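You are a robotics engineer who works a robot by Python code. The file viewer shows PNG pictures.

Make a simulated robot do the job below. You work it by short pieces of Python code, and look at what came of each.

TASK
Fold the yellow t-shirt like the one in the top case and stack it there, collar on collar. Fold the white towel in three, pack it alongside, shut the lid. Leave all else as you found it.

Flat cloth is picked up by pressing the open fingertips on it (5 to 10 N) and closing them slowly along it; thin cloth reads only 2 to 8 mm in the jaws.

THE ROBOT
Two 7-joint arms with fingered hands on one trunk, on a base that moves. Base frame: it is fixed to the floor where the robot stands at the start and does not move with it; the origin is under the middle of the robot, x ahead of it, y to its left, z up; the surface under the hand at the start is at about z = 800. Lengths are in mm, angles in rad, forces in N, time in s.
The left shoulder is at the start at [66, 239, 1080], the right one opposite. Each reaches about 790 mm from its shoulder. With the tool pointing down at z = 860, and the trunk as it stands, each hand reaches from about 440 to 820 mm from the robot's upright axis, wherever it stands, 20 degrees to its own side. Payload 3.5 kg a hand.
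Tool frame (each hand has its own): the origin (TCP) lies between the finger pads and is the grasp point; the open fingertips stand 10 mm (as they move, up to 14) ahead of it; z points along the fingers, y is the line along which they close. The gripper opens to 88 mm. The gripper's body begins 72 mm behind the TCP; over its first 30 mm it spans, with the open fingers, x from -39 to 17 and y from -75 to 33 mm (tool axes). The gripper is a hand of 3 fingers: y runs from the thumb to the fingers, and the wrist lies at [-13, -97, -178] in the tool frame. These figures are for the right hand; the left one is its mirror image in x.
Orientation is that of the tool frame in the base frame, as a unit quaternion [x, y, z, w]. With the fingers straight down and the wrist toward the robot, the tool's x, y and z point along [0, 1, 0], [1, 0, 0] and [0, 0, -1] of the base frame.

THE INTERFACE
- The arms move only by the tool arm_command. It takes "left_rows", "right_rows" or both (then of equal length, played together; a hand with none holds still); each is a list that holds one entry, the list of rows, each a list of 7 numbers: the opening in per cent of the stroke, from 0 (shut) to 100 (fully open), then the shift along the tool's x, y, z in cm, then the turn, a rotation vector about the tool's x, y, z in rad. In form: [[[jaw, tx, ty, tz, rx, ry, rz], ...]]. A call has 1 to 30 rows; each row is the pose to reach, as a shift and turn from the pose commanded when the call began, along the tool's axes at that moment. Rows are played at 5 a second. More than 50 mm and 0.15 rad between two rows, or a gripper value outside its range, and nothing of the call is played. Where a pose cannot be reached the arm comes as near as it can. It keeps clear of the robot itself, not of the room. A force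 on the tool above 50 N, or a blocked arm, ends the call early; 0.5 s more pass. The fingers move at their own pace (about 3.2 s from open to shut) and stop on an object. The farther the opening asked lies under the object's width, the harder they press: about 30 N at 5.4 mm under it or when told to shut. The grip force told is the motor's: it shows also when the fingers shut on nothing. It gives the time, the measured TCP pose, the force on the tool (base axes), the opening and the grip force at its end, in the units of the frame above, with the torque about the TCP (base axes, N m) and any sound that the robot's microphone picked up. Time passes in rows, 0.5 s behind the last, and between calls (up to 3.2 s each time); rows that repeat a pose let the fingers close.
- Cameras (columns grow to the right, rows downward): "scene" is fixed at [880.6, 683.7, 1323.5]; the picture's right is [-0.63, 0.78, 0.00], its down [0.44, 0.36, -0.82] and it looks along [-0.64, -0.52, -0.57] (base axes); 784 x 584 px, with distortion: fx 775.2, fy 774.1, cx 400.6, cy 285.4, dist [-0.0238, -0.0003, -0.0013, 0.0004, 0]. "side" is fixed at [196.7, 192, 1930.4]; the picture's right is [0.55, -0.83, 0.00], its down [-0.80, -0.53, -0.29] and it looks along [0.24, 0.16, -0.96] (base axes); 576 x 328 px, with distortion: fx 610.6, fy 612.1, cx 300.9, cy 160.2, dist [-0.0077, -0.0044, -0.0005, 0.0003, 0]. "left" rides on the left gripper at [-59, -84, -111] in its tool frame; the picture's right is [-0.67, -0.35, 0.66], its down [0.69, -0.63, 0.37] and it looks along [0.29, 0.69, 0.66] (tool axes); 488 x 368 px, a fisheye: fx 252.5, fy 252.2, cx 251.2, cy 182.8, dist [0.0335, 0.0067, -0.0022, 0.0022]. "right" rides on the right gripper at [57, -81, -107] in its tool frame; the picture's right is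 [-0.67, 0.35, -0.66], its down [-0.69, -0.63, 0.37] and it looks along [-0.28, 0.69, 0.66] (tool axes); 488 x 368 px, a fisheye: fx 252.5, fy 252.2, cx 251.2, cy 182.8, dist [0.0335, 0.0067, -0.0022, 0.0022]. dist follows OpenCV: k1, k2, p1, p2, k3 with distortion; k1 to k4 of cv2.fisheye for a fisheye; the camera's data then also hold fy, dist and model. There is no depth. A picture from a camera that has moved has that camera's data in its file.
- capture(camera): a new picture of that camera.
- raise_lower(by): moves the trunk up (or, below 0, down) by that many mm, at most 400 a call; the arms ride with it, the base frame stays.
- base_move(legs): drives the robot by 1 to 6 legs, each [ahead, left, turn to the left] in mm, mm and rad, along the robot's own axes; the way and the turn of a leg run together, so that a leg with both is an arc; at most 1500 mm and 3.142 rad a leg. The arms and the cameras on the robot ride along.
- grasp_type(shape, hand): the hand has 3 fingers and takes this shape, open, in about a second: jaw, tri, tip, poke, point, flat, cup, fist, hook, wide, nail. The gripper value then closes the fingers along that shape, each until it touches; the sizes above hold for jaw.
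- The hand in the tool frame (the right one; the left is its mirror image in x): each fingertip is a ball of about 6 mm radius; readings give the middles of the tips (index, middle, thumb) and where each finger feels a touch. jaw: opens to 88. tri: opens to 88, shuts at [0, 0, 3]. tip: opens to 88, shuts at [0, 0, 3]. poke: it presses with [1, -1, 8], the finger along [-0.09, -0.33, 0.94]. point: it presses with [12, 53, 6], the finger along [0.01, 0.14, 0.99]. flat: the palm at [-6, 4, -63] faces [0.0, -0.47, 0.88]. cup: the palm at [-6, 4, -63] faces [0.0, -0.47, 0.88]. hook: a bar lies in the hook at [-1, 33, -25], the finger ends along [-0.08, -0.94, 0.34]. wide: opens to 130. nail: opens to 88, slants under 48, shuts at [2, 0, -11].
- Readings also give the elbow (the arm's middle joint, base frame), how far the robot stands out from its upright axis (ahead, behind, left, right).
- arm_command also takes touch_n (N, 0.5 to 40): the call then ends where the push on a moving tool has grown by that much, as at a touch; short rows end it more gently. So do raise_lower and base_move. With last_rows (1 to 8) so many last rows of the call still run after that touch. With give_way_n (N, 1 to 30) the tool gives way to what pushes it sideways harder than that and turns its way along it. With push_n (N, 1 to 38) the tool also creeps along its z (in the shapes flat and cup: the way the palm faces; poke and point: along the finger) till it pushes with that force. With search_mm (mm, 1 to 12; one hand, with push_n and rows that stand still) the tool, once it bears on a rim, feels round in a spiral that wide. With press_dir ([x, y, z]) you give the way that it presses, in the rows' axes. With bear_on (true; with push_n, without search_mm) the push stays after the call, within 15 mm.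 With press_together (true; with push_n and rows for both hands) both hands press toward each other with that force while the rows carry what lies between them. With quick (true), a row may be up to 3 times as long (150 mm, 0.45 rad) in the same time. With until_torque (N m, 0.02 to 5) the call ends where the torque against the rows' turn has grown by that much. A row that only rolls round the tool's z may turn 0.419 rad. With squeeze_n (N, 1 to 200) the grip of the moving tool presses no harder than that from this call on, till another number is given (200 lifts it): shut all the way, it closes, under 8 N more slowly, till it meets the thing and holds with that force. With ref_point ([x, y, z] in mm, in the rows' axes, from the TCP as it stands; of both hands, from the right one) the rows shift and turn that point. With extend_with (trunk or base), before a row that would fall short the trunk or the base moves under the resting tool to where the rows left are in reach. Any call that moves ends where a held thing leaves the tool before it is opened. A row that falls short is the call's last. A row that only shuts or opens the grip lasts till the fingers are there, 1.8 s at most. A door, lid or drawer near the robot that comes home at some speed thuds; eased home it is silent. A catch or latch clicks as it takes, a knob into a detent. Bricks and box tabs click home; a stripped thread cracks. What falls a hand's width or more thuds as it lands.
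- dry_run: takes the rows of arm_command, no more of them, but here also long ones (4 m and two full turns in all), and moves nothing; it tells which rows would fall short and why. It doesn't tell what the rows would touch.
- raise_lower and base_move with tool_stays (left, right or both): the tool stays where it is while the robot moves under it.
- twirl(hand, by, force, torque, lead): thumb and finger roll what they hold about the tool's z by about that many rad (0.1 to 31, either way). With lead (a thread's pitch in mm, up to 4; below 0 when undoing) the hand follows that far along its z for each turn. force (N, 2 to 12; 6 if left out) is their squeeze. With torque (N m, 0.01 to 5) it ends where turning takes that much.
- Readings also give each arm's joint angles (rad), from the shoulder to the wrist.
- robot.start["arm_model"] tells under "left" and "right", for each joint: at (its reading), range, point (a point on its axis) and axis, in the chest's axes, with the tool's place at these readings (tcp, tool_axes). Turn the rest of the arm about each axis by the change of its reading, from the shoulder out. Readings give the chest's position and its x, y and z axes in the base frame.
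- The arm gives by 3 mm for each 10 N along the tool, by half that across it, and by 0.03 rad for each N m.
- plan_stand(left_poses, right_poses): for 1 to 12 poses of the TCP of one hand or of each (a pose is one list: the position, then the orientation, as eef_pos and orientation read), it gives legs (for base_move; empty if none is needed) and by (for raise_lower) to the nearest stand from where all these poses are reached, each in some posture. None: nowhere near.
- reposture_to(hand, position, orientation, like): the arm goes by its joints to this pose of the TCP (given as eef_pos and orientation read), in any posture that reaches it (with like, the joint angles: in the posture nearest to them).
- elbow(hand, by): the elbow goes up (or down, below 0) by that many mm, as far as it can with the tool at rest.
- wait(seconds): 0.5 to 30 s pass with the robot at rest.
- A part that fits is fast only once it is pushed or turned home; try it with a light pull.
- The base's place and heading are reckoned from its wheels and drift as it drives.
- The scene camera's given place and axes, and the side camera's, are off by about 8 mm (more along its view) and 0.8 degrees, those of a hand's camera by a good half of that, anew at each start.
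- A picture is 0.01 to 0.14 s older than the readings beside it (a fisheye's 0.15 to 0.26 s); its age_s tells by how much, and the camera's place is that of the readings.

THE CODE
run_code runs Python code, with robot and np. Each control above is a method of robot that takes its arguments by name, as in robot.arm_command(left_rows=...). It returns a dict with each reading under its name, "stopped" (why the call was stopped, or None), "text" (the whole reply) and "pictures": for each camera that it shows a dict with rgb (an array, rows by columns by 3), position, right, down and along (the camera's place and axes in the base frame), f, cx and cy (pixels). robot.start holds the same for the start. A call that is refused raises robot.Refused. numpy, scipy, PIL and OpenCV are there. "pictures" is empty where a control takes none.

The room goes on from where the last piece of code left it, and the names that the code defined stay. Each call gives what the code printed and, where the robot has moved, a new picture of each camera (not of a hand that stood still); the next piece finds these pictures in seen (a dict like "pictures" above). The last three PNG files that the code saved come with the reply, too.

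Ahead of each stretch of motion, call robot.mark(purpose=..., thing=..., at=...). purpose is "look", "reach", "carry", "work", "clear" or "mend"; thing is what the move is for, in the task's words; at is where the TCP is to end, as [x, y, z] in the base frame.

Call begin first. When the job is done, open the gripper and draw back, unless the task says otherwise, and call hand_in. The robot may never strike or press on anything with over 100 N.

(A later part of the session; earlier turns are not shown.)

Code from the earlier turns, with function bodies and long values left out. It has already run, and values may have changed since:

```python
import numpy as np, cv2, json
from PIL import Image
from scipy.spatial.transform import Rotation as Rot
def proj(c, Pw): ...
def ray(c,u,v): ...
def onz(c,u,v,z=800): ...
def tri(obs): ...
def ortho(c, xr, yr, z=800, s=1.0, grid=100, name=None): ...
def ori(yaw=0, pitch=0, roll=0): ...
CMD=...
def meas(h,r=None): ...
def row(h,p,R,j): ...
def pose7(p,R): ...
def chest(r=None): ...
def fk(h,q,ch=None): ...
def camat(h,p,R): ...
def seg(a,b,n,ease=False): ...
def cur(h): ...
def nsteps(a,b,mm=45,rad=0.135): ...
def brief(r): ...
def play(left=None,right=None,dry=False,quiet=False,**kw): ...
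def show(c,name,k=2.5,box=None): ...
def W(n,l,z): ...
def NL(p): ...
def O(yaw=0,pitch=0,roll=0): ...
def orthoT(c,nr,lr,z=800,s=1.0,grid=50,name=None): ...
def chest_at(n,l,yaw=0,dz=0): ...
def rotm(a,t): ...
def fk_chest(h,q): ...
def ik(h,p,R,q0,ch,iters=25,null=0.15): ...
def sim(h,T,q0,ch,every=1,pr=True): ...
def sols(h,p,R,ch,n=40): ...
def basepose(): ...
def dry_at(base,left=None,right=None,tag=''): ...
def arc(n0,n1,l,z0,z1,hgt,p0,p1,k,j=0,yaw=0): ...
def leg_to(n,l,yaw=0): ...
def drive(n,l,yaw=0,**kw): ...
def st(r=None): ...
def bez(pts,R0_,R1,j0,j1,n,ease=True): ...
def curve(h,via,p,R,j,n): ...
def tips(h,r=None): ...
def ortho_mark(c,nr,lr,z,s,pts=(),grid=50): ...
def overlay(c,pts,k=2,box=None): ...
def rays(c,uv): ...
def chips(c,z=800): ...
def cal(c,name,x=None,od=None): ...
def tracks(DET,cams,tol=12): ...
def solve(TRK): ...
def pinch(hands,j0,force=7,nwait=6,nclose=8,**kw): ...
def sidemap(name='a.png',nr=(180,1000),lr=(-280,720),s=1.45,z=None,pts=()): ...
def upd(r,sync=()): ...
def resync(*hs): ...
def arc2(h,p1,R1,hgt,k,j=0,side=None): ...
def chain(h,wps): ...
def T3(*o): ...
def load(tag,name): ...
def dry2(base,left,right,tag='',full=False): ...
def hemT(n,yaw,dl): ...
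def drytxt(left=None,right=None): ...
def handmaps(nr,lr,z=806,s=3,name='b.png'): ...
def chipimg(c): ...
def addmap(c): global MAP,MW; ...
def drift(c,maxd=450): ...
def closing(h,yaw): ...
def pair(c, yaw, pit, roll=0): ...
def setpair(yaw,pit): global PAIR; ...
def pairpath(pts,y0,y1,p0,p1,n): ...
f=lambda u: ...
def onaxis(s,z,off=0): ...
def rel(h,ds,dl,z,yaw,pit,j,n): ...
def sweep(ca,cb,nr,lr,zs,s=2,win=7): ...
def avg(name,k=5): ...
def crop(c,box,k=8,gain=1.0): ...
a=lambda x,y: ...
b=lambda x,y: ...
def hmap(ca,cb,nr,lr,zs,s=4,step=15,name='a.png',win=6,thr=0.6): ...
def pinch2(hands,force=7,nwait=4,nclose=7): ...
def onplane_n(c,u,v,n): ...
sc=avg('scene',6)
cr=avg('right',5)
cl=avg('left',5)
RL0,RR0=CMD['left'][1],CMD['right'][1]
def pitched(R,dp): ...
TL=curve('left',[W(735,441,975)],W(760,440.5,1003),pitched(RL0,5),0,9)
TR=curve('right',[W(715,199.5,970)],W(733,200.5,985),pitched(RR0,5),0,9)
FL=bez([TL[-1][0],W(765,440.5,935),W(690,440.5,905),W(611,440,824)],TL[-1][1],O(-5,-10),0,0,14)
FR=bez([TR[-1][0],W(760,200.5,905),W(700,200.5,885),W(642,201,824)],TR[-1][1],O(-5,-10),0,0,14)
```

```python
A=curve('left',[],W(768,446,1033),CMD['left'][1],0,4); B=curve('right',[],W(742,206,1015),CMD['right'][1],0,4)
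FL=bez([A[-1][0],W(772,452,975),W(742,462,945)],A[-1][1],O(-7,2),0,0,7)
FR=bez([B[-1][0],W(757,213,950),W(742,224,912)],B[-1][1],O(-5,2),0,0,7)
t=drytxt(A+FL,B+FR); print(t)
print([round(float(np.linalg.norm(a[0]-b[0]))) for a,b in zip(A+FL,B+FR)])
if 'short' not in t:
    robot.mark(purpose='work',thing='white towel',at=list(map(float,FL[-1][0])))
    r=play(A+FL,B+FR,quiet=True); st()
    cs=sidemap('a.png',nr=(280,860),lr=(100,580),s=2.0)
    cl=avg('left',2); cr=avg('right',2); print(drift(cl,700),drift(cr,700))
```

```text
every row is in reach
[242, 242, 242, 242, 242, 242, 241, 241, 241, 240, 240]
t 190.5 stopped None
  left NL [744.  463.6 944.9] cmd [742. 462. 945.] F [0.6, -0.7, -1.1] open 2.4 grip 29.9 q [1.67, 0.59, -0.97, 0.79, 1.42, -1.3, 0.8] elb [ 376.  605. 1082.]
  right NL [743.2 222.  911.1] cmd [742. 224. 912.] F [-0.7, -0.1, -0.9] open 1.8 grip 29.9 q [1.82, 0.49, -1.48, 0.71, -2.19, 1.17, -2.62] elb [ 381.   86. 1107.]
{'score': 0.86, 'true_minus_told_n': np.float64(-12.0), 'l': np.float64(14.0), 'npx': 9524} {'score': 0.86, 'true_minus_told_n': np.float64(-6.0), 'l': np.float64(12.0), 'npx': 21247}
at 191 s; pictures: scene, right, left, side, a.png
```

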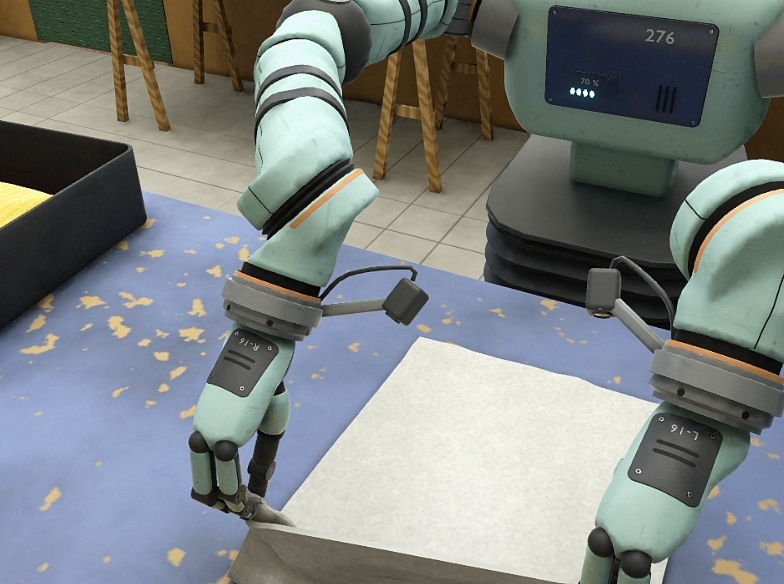

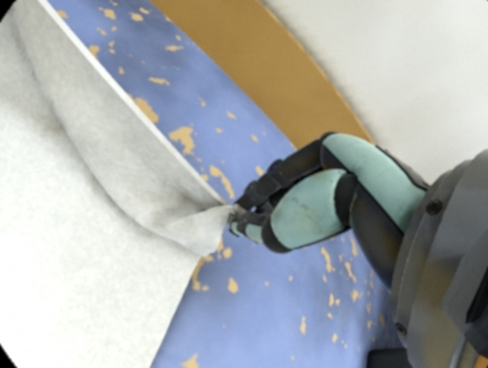

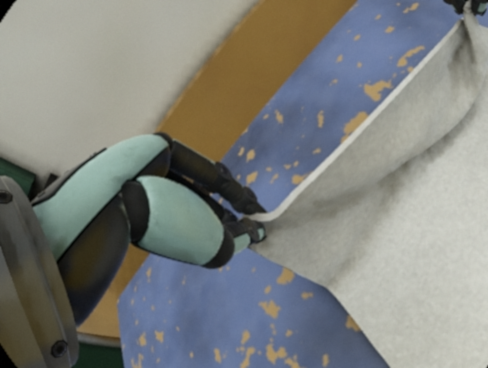

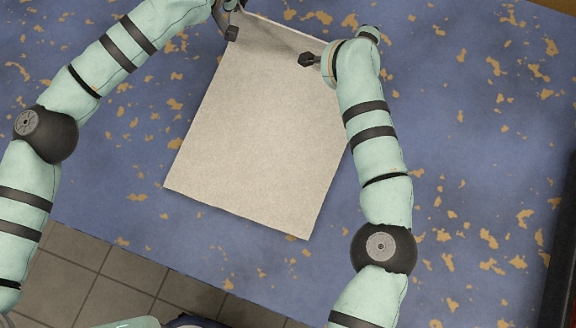

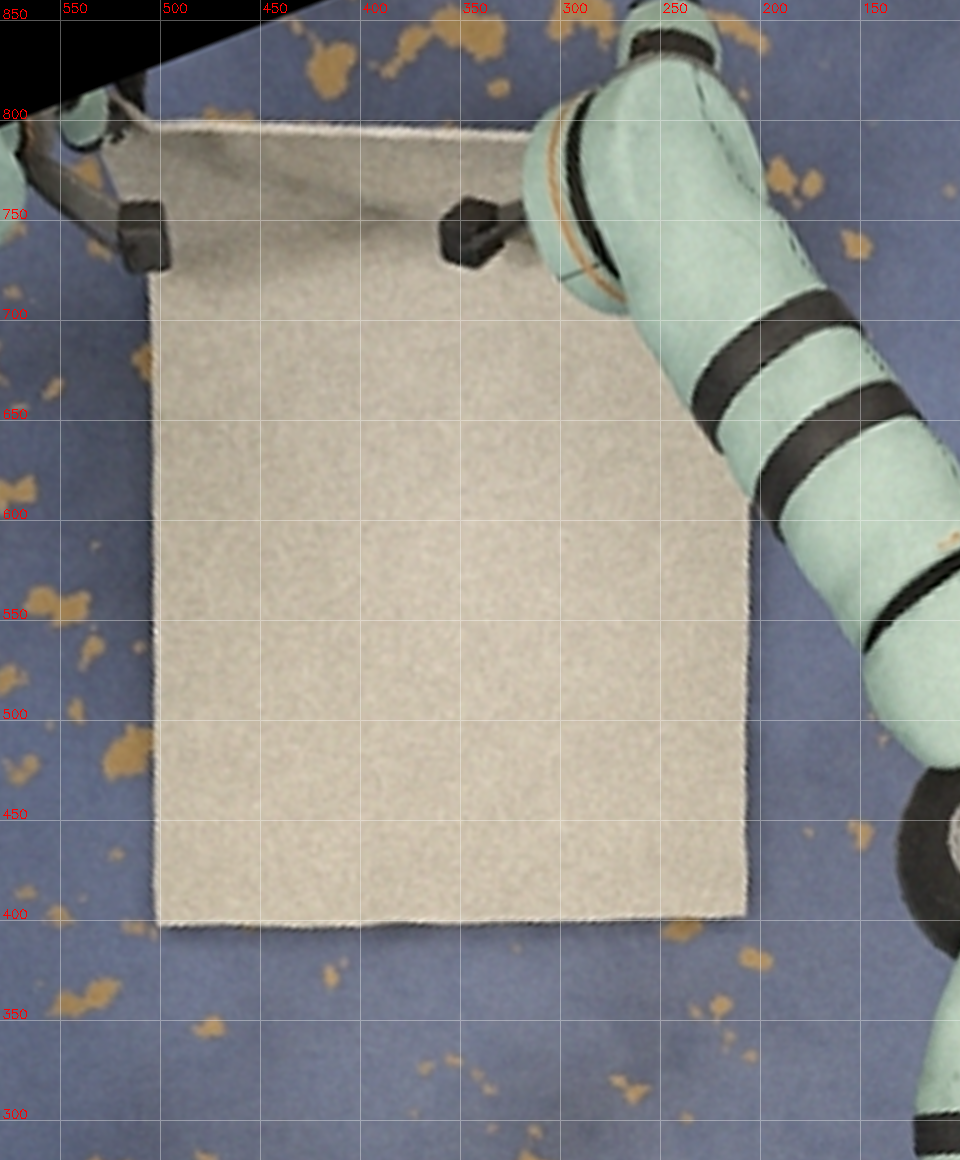

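```python
FL=bez([CMD['left'][0],W(675,468,942),W(615,473,890),W(607,473,826)],CMD['left'][1],O(-5,-10),0,0,11)
FR=bez([CMD['right'][0],W(690,229,910),W(646,234,875),W(639,234,826)],CMD['right'][1],O(-5,-10),0,0,11)
t=drytxt(FL,FR); print(t)
print([round(float(np.linalg.norm(a[0]-b[0]))) for a,b in zip(FL,FR)])
if 'short' not in t:
    robot.mark(purpose='work',thing='white towel',at=list(map(float,FL[-1][0])))
    r=play(FL,FR,quiet=True); st()
    cs=sidemap('a.png',nr=(340,820),lr=(130,580),s=2.2)
    cl,cr=handmaps((520,800),(150,540),z=808,s=2.4)
    sc=avg('scene',3); show(sc,'c.png',3,(200,300,784,584))
```

```text
every row is in reach
[240, 241, 241, 241, 241, 241, 241, 241, 241, 241, 241]
t 193.7 stopped None
  left NL [607.3 474.8 826.7] cmd [607. 473. 826.] F [1.3, -1.6, -1.0] open 2.2 grip 29.5 q [1.39, 0.84, -1.09, 1.48, 1.45, -1.48, 1.3] elb [ 339.  698. 1029.]
  right NL [638.2 232.  827. ] cmd [639. 234. 826.] F [-1.6, 1.9, 2.9] open 1.8 grip 30.6 q [1.71, 0.67, -1.53, 1.23, -2.27, 1.3, -2.35] elb [ 374.   26. 1088.]
at 194 s; pictures: scene, right, left, side, a.png, b.png, c.png
```

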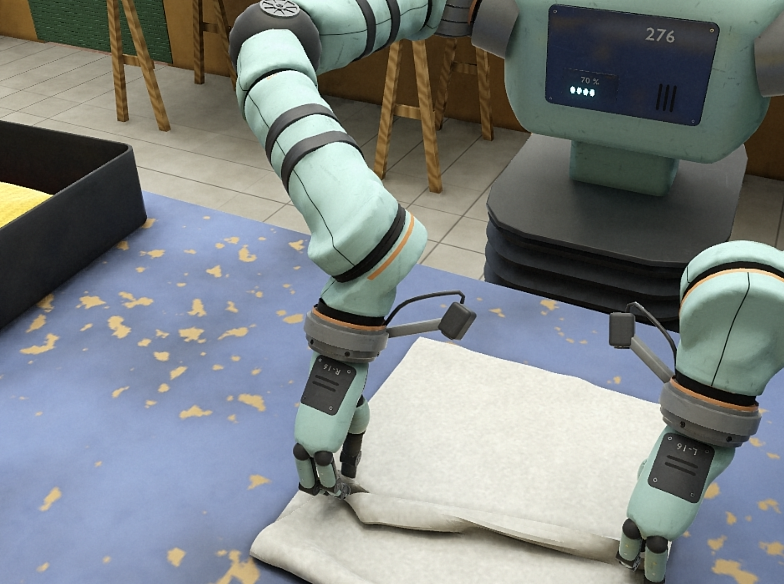

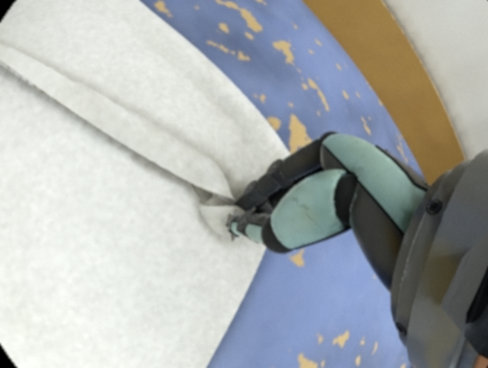

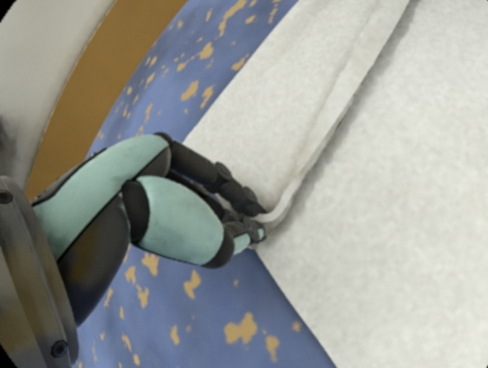

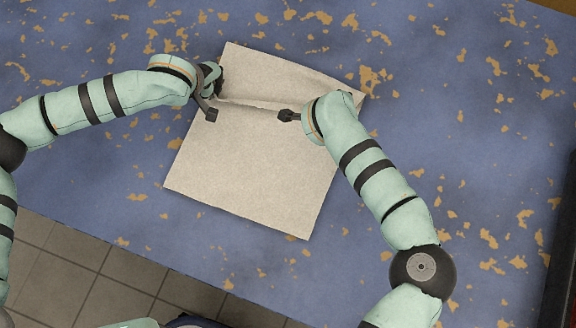

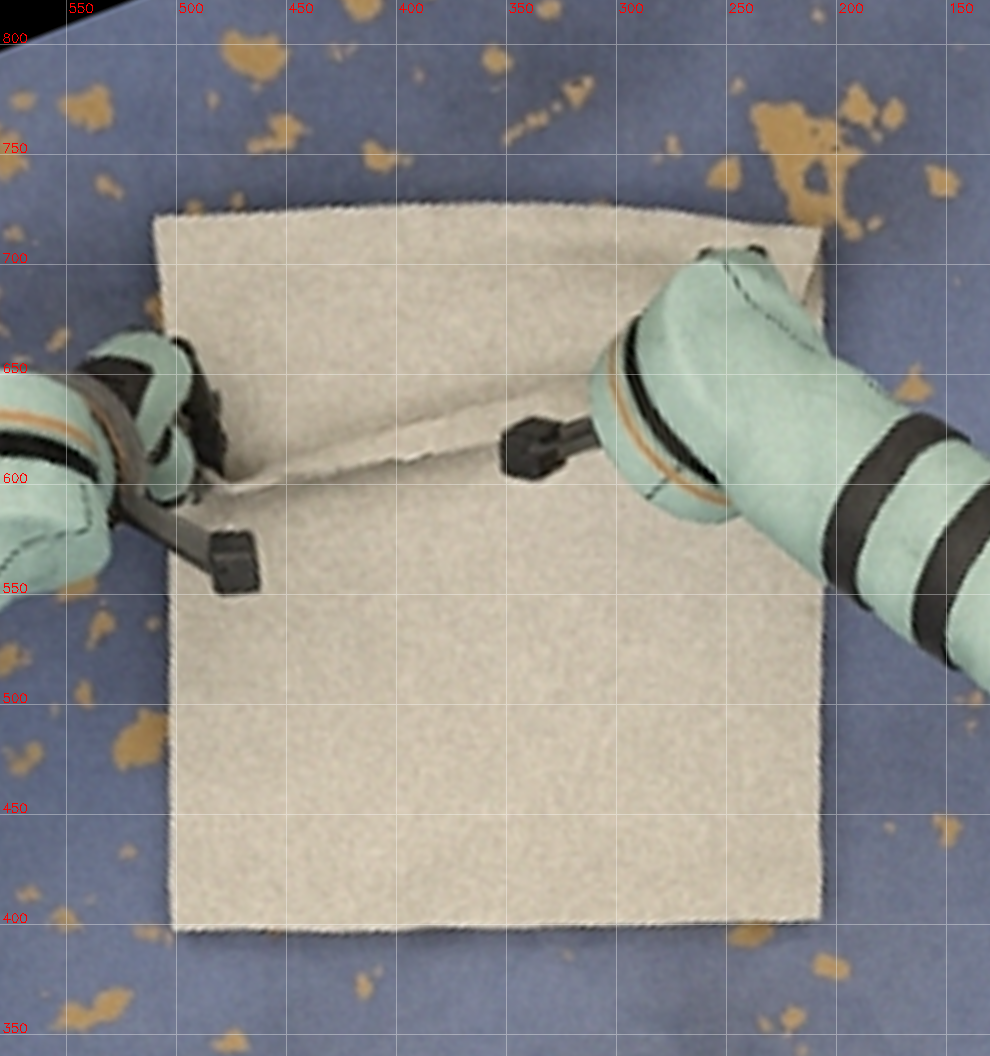

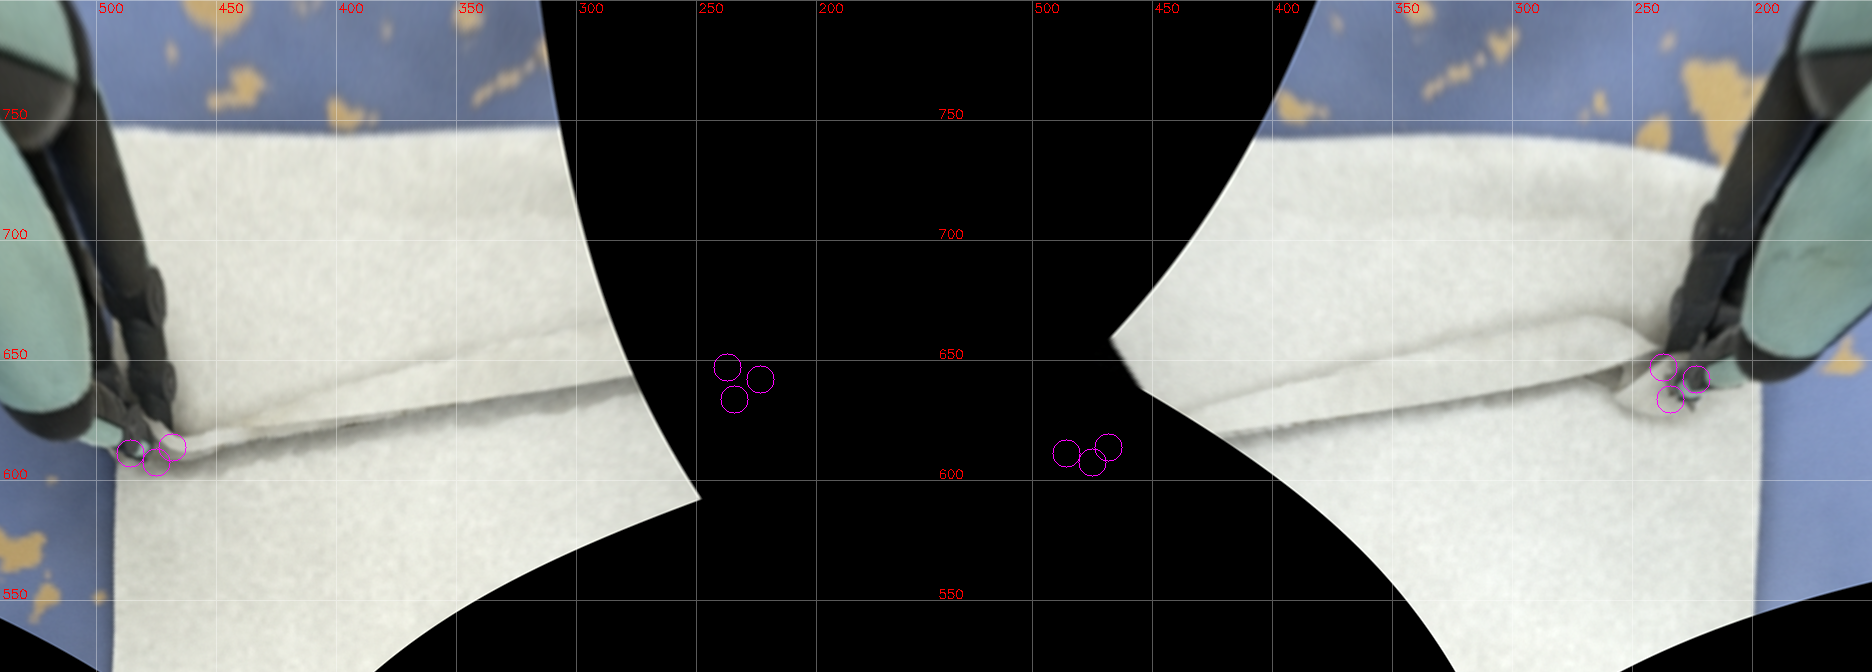

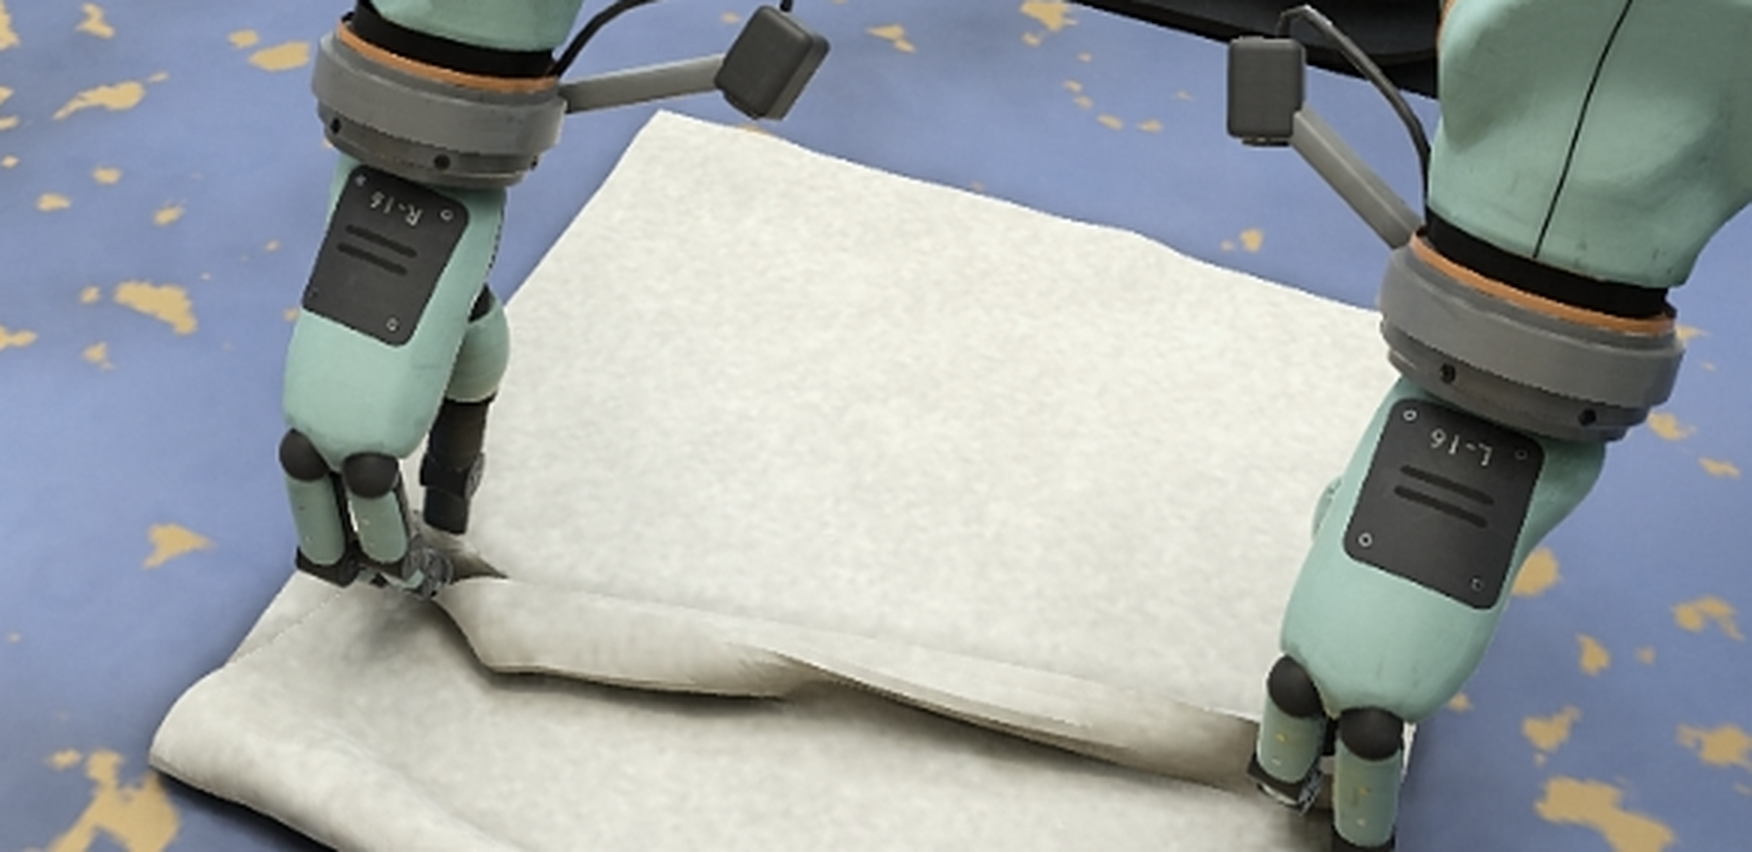

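```python
TL=chain('left',[(W(607,473,826),O(-5,-10),25,4),(W(607,470,829),O(-3,-10),70,6)])
TR=chain('right',[(W(639,234,828),O(-5,-10),25,4),(W(645,235,838),O(-3,-10),80,6)])
t=drytxt(TL,TR); print(t)
if 'short' not in t:
    robot.mark(purpose='clear',thing='white towel',at=list(map(float,TR[-1][0])))
    r=play(TL,TR,quiet=True); st()
    cs=sidemap('a.png',nr=(340,820),lr=(130,580),s=2.2)
    cl,cr=handmaps((520,800),(150,540),z=808,s=2.4)
    sc=avg('scene',3); show(sc,'c.png',3,(200,300,784,584))
    print([NL(p).round(0) for p in tips('left')],[NL(p).round(0) for p in tips('right')])
```

```text
every row is in reach
t 197.4 stopped None
  left NL [607.7 471.7 828.4] cmd [607. 470. 829.] F [-0.3, -0.5, -1.0] open 60.8 grip 0.0 q [1.4, 0.84, -1.09, 1.48, 1.46, -1.5, 1.34] elb [ 341.  695. 1031.]
  right NL [644.7 232.6 837.2] cmd [645. 235. 838.] F [0.2, 0.6, -2.2] open 71.6 grip 0.1 q [1.73, 0.66, -1.52, 1.19, -2.24, 1.3, -2.41] elb [ 374.   29. 1093.]
[array([643., 465., 819.]), array([643., 478., 820.]), array([571., 474., 832.])] [array([684., 235., 826.]), array([683., 221., 827.]), array([603., 234., 842.])]
at 198 s; pictures: scene, right, left, side, a.png, b.png, c.png
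```

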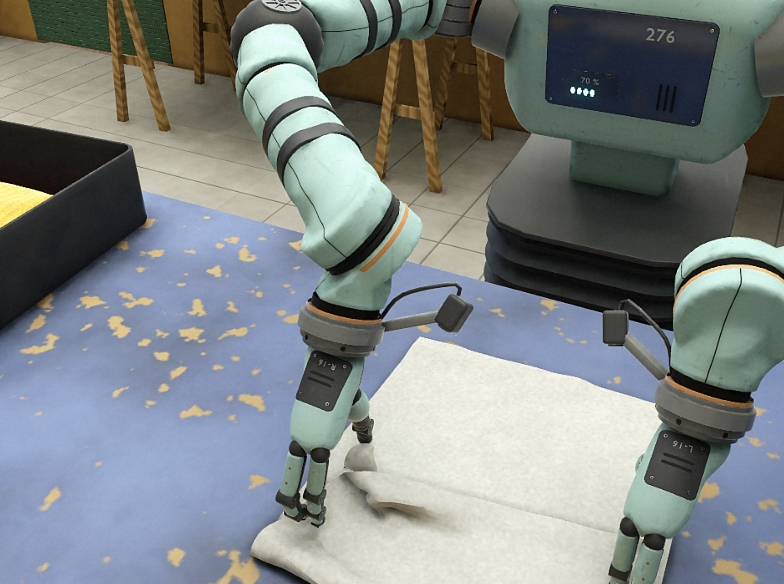

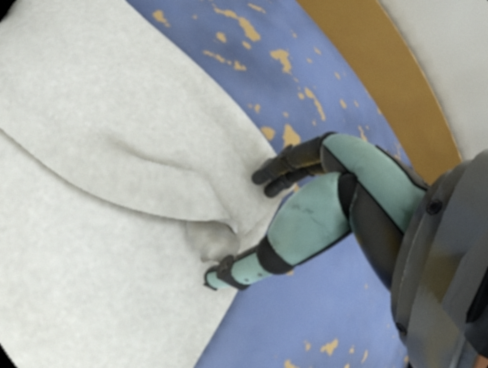

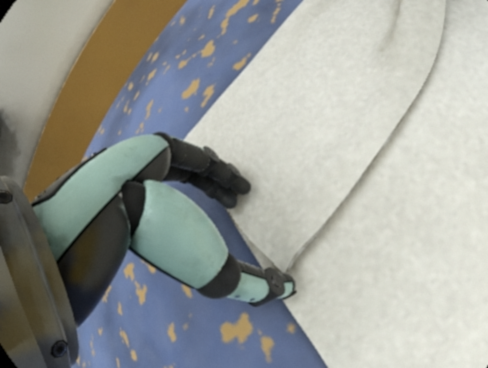

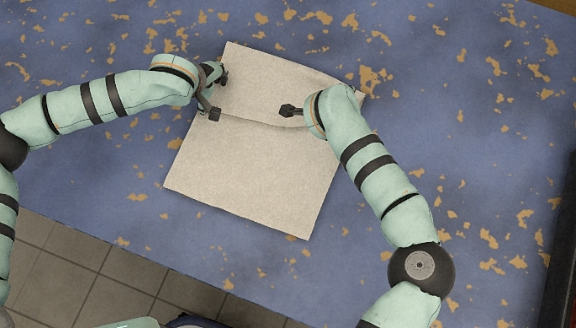

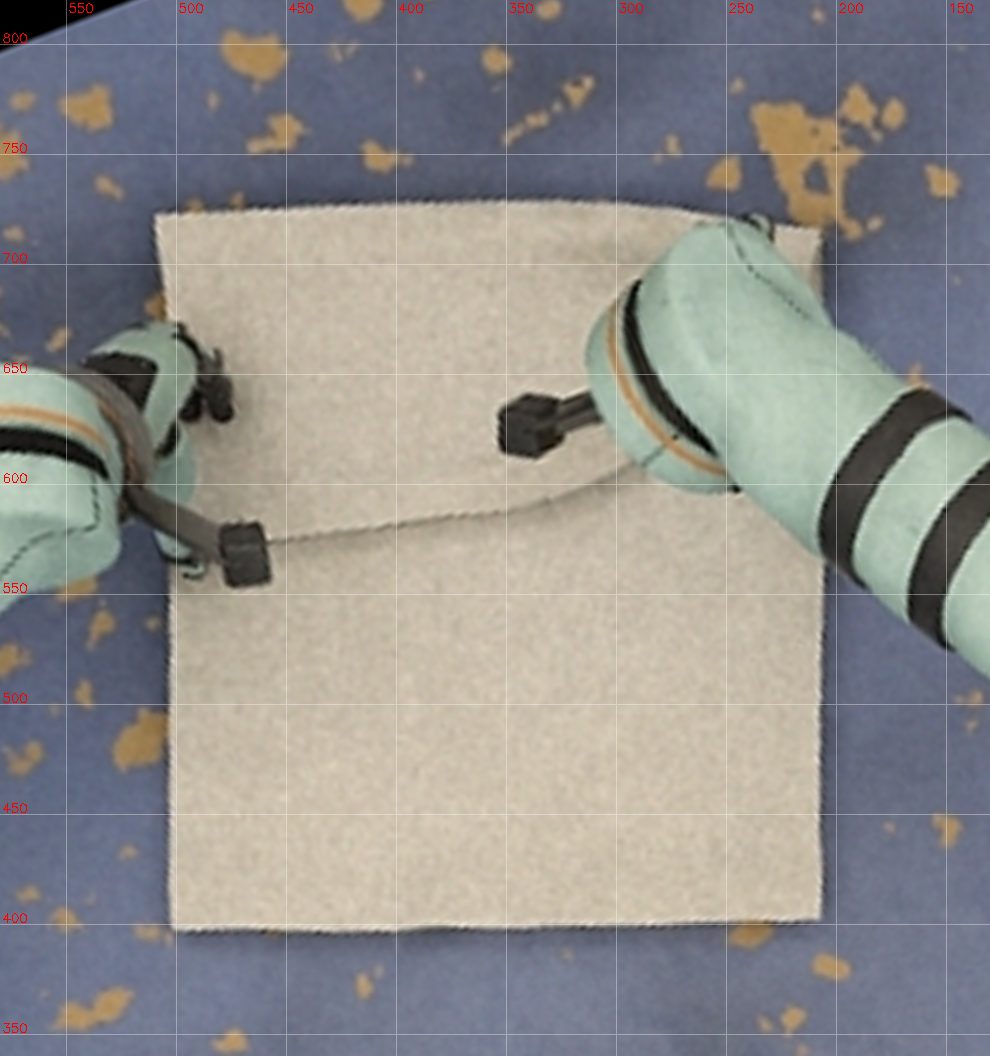

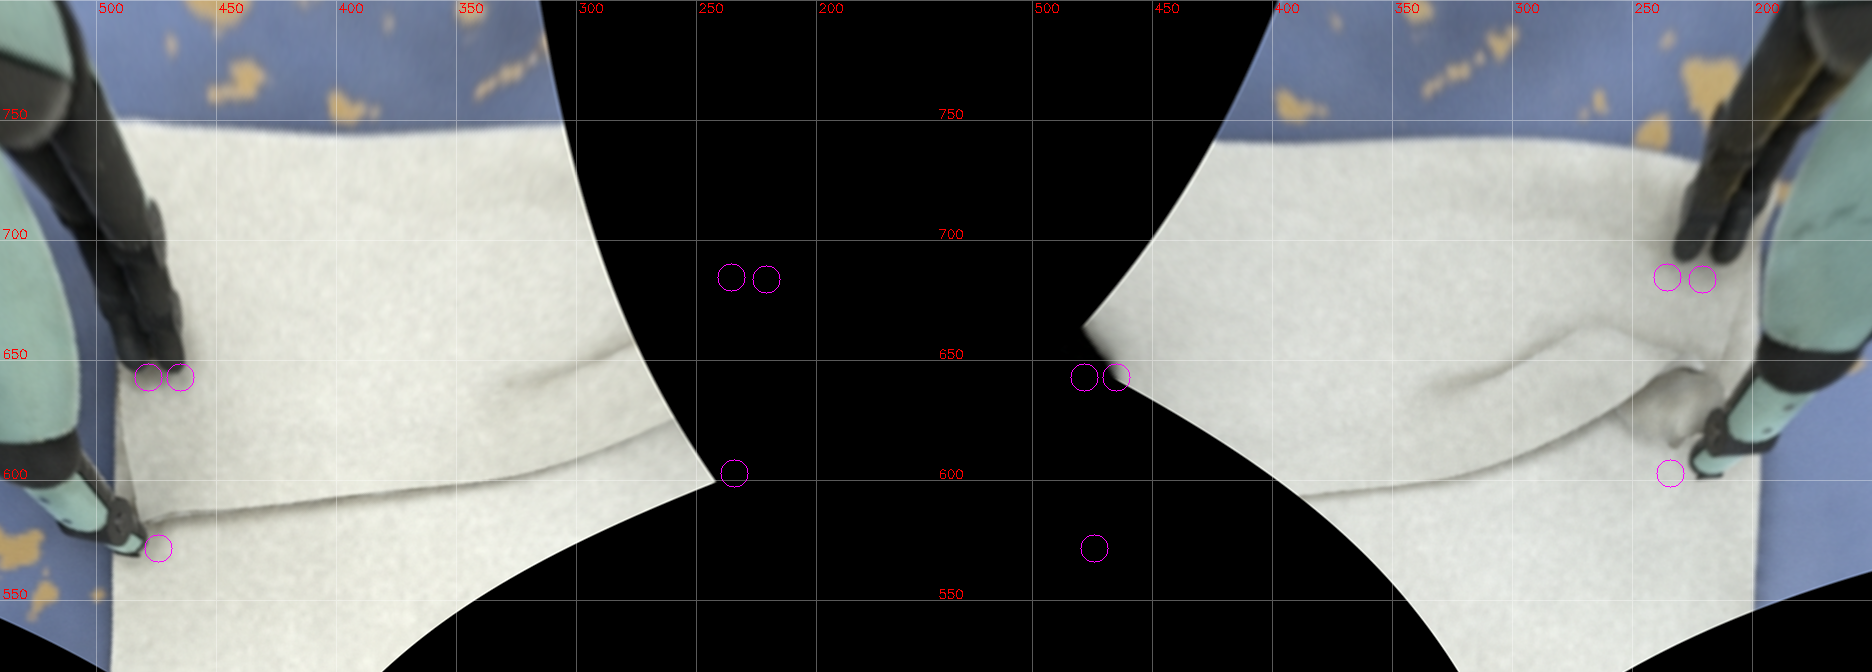

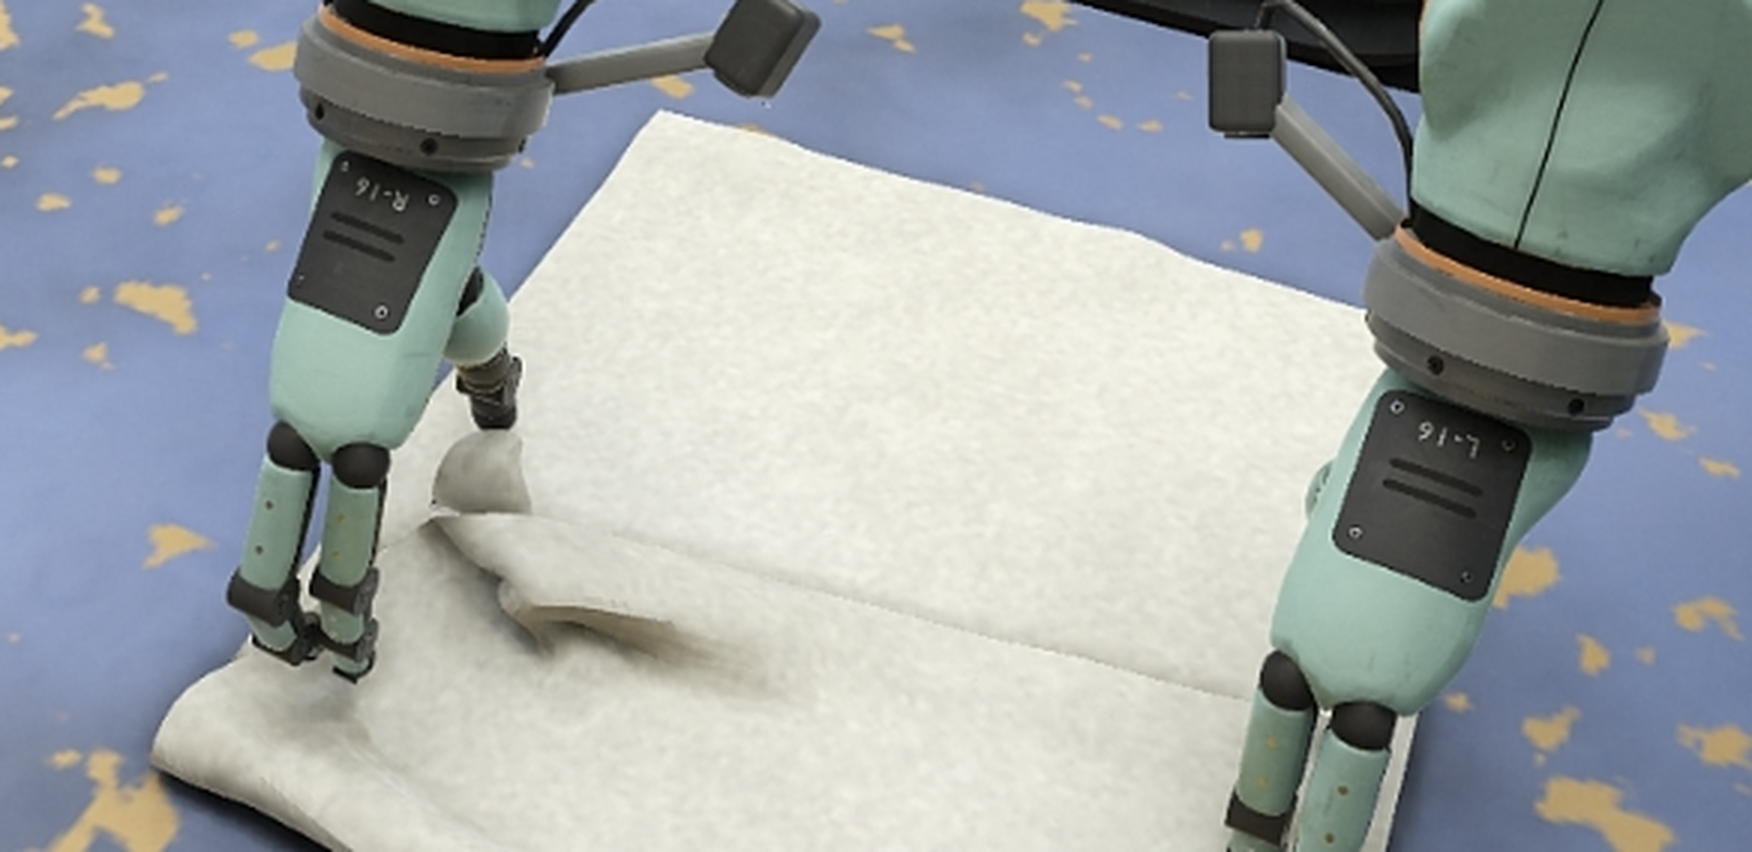

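```python
sc=avg('scene',6); cr=avg('right',6); cl=avg('left',6)
Image.fromarray(crop(sc,(300,410,460,540),8,1.5)).save('a.png')
Image.fromarray(crop(cr,(130,140,290,310),7,2.0)).save('b.png')
Image.fromarray(crop(cl,(340,0,488,100),7,2.0)).save('c.png')
```

```text
at 198 s; pictures: a.png, b.png, c.png
```

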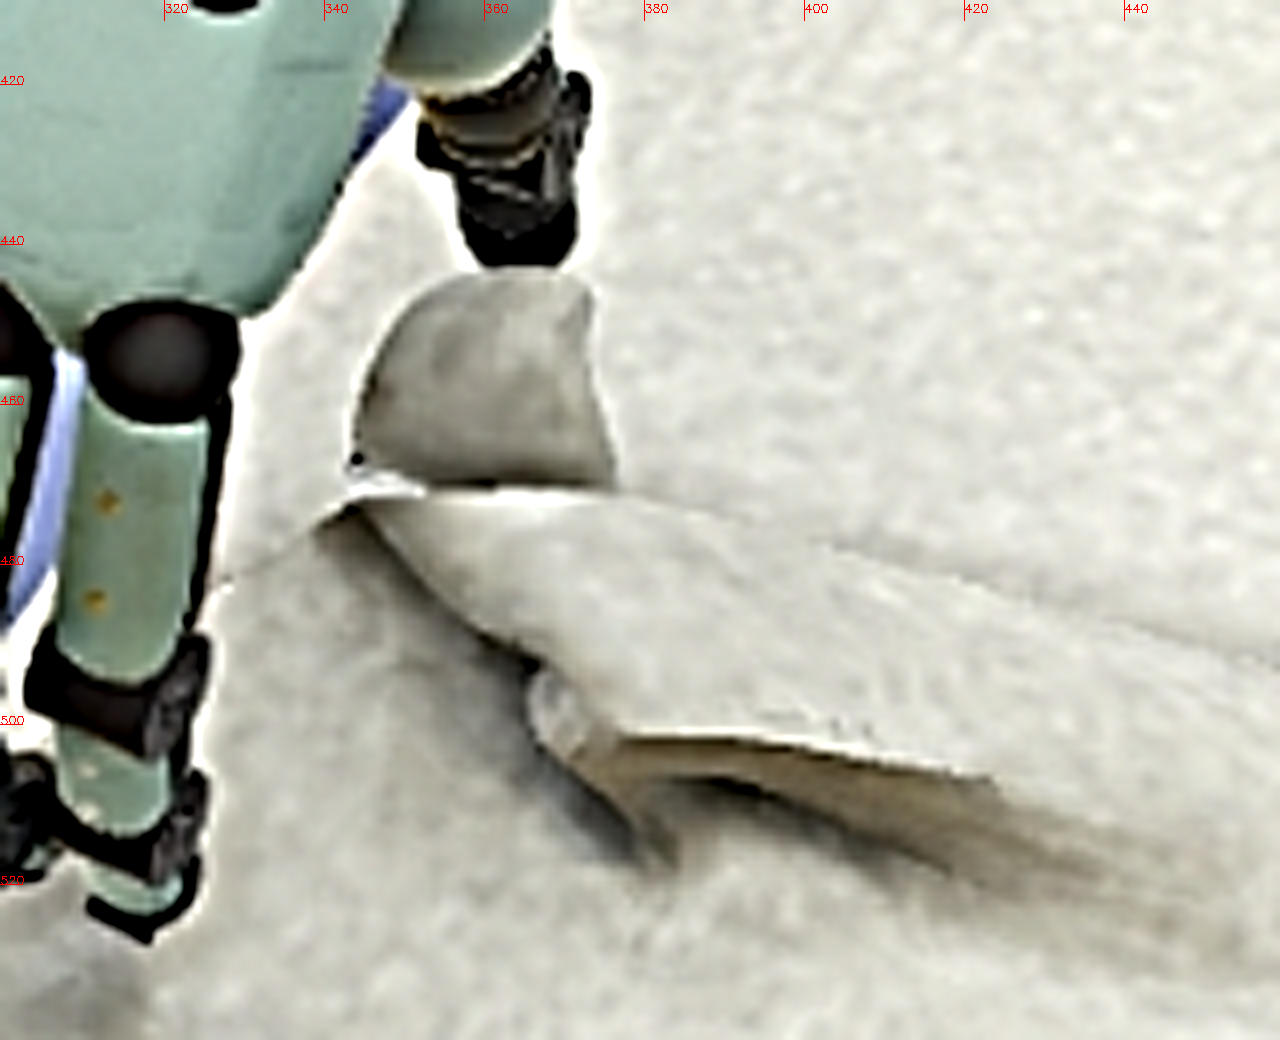

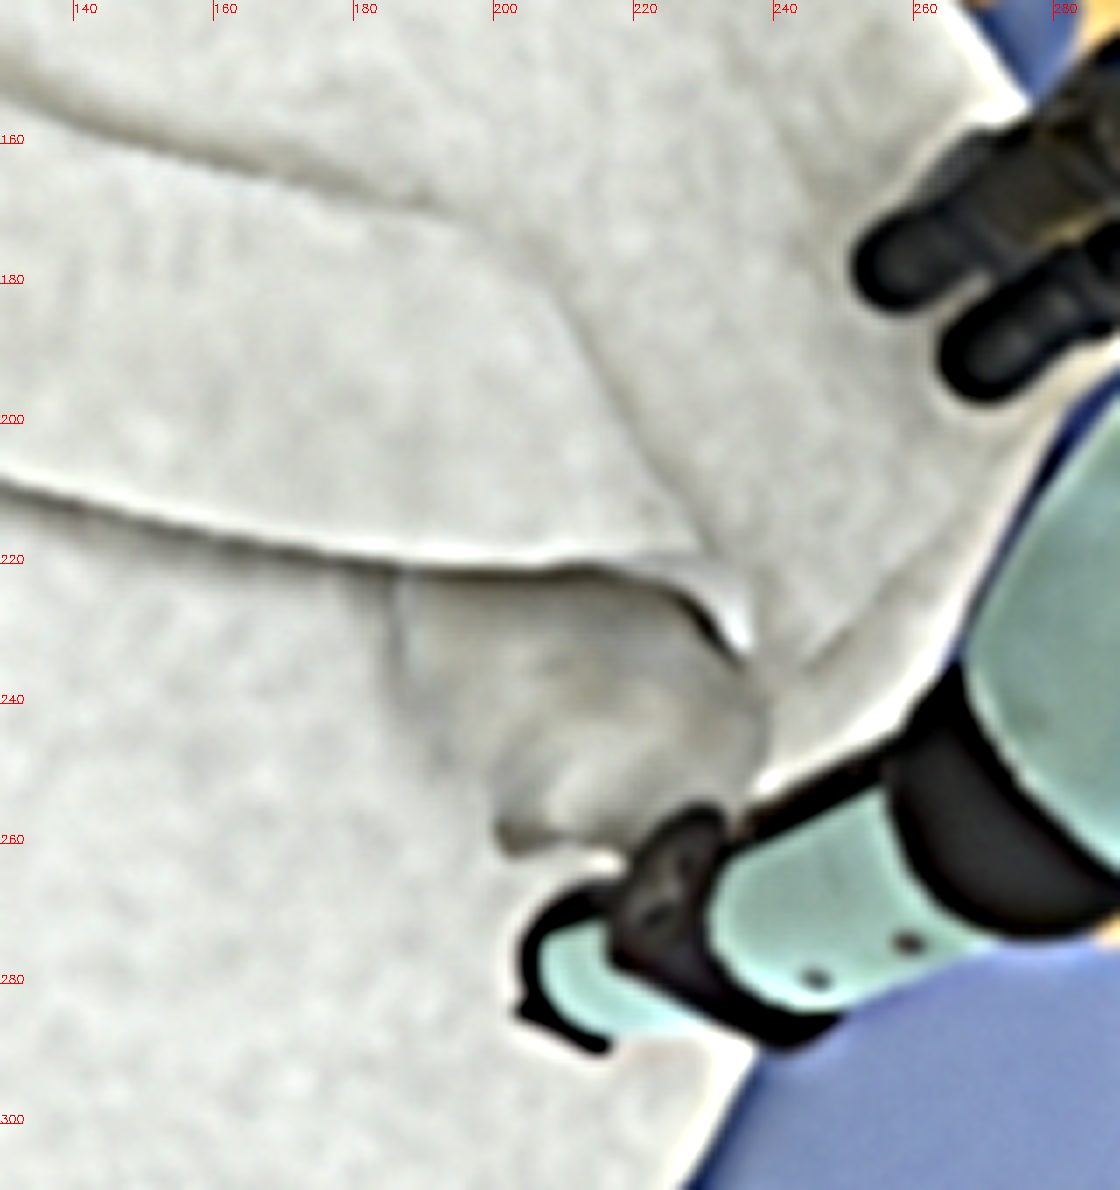

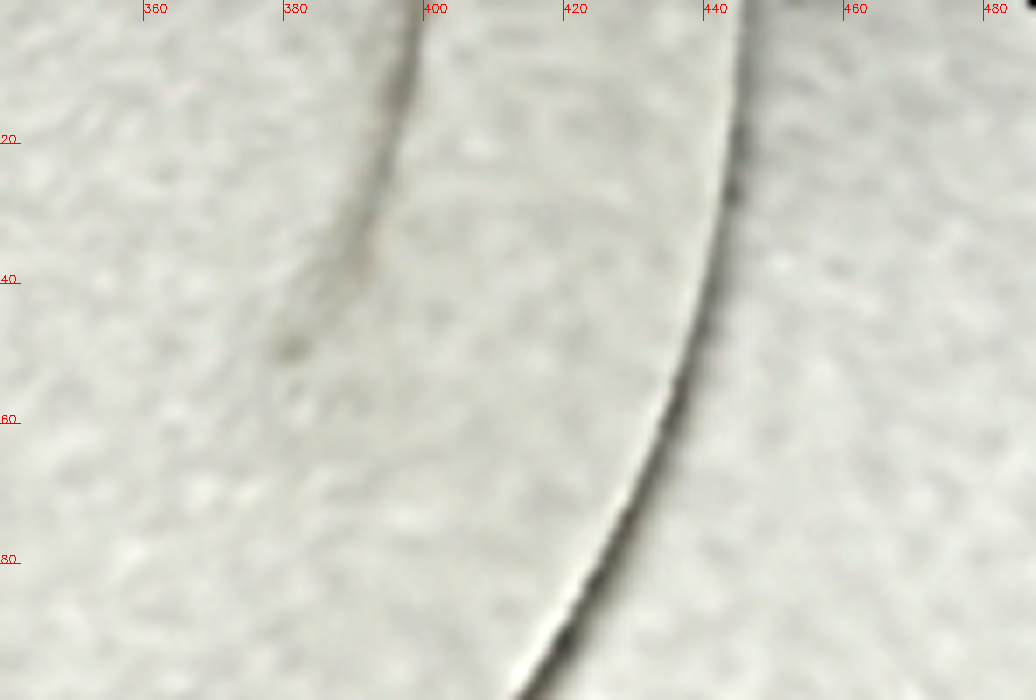

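```python
def told(c,dn=-7,dl=12):
    c=dict(c); c['position']=np.asarray(c['position'])-(W(dn,dl,0)-W(0,0,0)); return c
sct=told(sc)
print('thumb',T3((sct,364,437),(cr,212,278)), NL(tips('right')[2]).round(0))
print('index',T3((sct,316,520),(cr,257,178)), NL(tips('right')[0]).round(0))
print('tip',T3((sct,373,445),(cr,202,261)))
print('base right',T3((sct,344,467),(cr,238,238)))
print('pleat end',T3((sct,345,472),(cr,230,220)))
print('base left',T3((sct,376,470),(cr,187,240)))
print('pleat top',T3((sct,376,501),(cr,195,172)))
for uv in[(187,222),(187,240),(200,255),(238,240),(243,236),(270,205)]: print(uv,NL(onz(cr,*uv,z=807)).round(0))
```

```text
thumb (array([601., 235., 843.]), array([1.9, 1.9])) [603. 234. 842.]
index (array([683., 235., 827.]), array([0.8, 0.8])) [684. 235. 826.]
tip (array([606., 246., 843.]), array([1.3, 1.3]))
base right (array([632., 231., 836.]), array([0.1, 0.1]))
pleat end (array([638., 239., 838.]), array([3.3, 3.3]))
base left (array([615., 253., 826.]), array([1.5, 1.5]))
pleat top (array([650., 273., 833.]), array([2.9, 2.9]))
(187, 222) [630. 256. 807.]
(187, 240) [620. 249. 807.]
(200, 255) [616. 236. 807.]
(238, 240) [643. 215. 807.]
(243, 236) [648. 213. 807.]
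(270, 205) [686. 204. 807.]
at 198 s; pictures: none, as the robot has not moved
```

```python
Rt=O(32,-3)
TR=chain('right',[(W(640,235,853),O(2,-8),72,2)])
TR+=bez([TR[-1][0],W(618,240,868),W(610,242,864),W(609,242,852)],TR[-1][1],Rt,72,26,8)
TR+=seg(TR[-1],(W(609,242,835),Rt,26),3)
TL=curve('left',[W(600,470,870),W(430,470,880)],W(416,470,845),O(0,5),40,13)
t=drytxt(TL,TR); print(t)
G=TR+seg(TR[-1],(W(594,202,824),O(25,-8),0),5)
print(drytxt(None,G))
print(drytxt(TL+[(W(416,470,810),O(0,5),40)],TR+[(W(500,210,860),O(0,0),40),(W(418,210,845),O(-5,3),40),(W(418,210,810),O(-5,3),40)]))
```

```text
every row is in reach
every row is in reach
every row is in reach
at 198 s; pictures: scene, side
```

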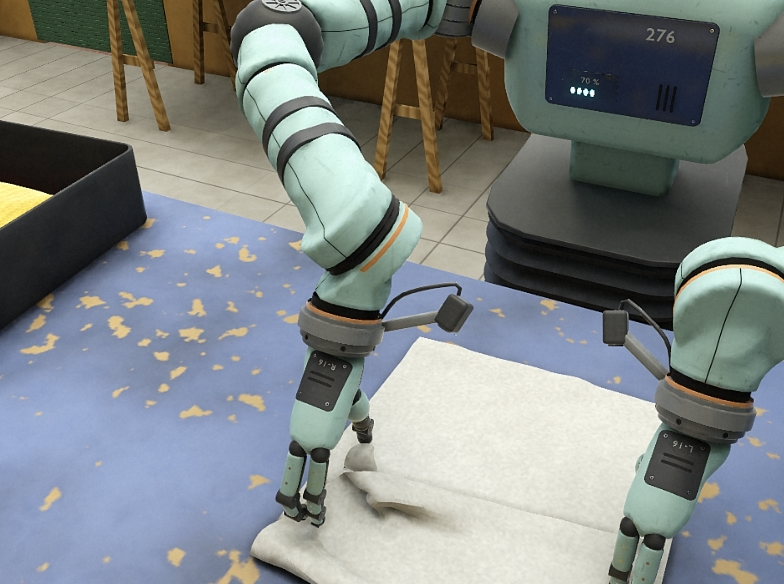

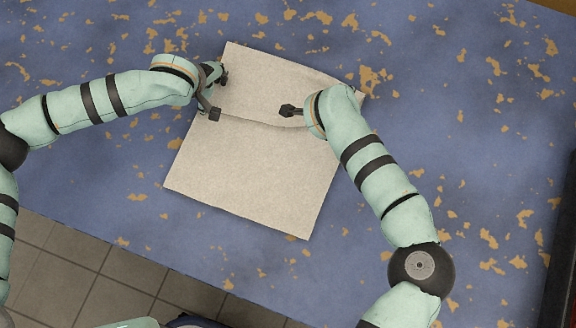

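```python
robot.mark(purpose='reach',thing='white towel',at=list(map(float,TR[-1][0])))
r=play(TL,TR,quiet=True); st()
sc=avg('scene',4); cr=avg('right',4); cl=avg('left',3)
Image.fromarray(crop(sc,(290,390,450,540),7,1.2)).save('a.png')
Image.fromarray(crop(cr,(130,130,310,300),6,1.5)).save('b.png')
Image.fromarray(ortho_mark(cl,(360,560),(380,540),803,4,tips('left'))).save('c.png')
print([NL(p).round(0) for p in tips('right')])
```

```text
t 200.5 stopped None
  left NL [416.1 472.4 845. ] cmd [416. 470. 845.] F [0.2, 0.1, -0.7] open 35.8 grip 0.1 q [1.25, 1.12, -1.2, 2.48, 1.18, -1.91, 2.24] elb [ 286.  772. 1035.]
  right NL [609.  240.  834.7] cmd [609. 242. 835.] F [-2.0, -0.3, 0.0] open 22.4 grip 0.1 q [1.63, 0.84, -1.46, 1.47, -2.12, 0.96, -2.82] elb [ 357.  -30. 1084.]
[array([621., 253., 830.]), array([628., 242., 831.]), array([593., 231., 834.])]
at 201 s; pictures: scene, right, left, side, a.png, b.png, c.png
```

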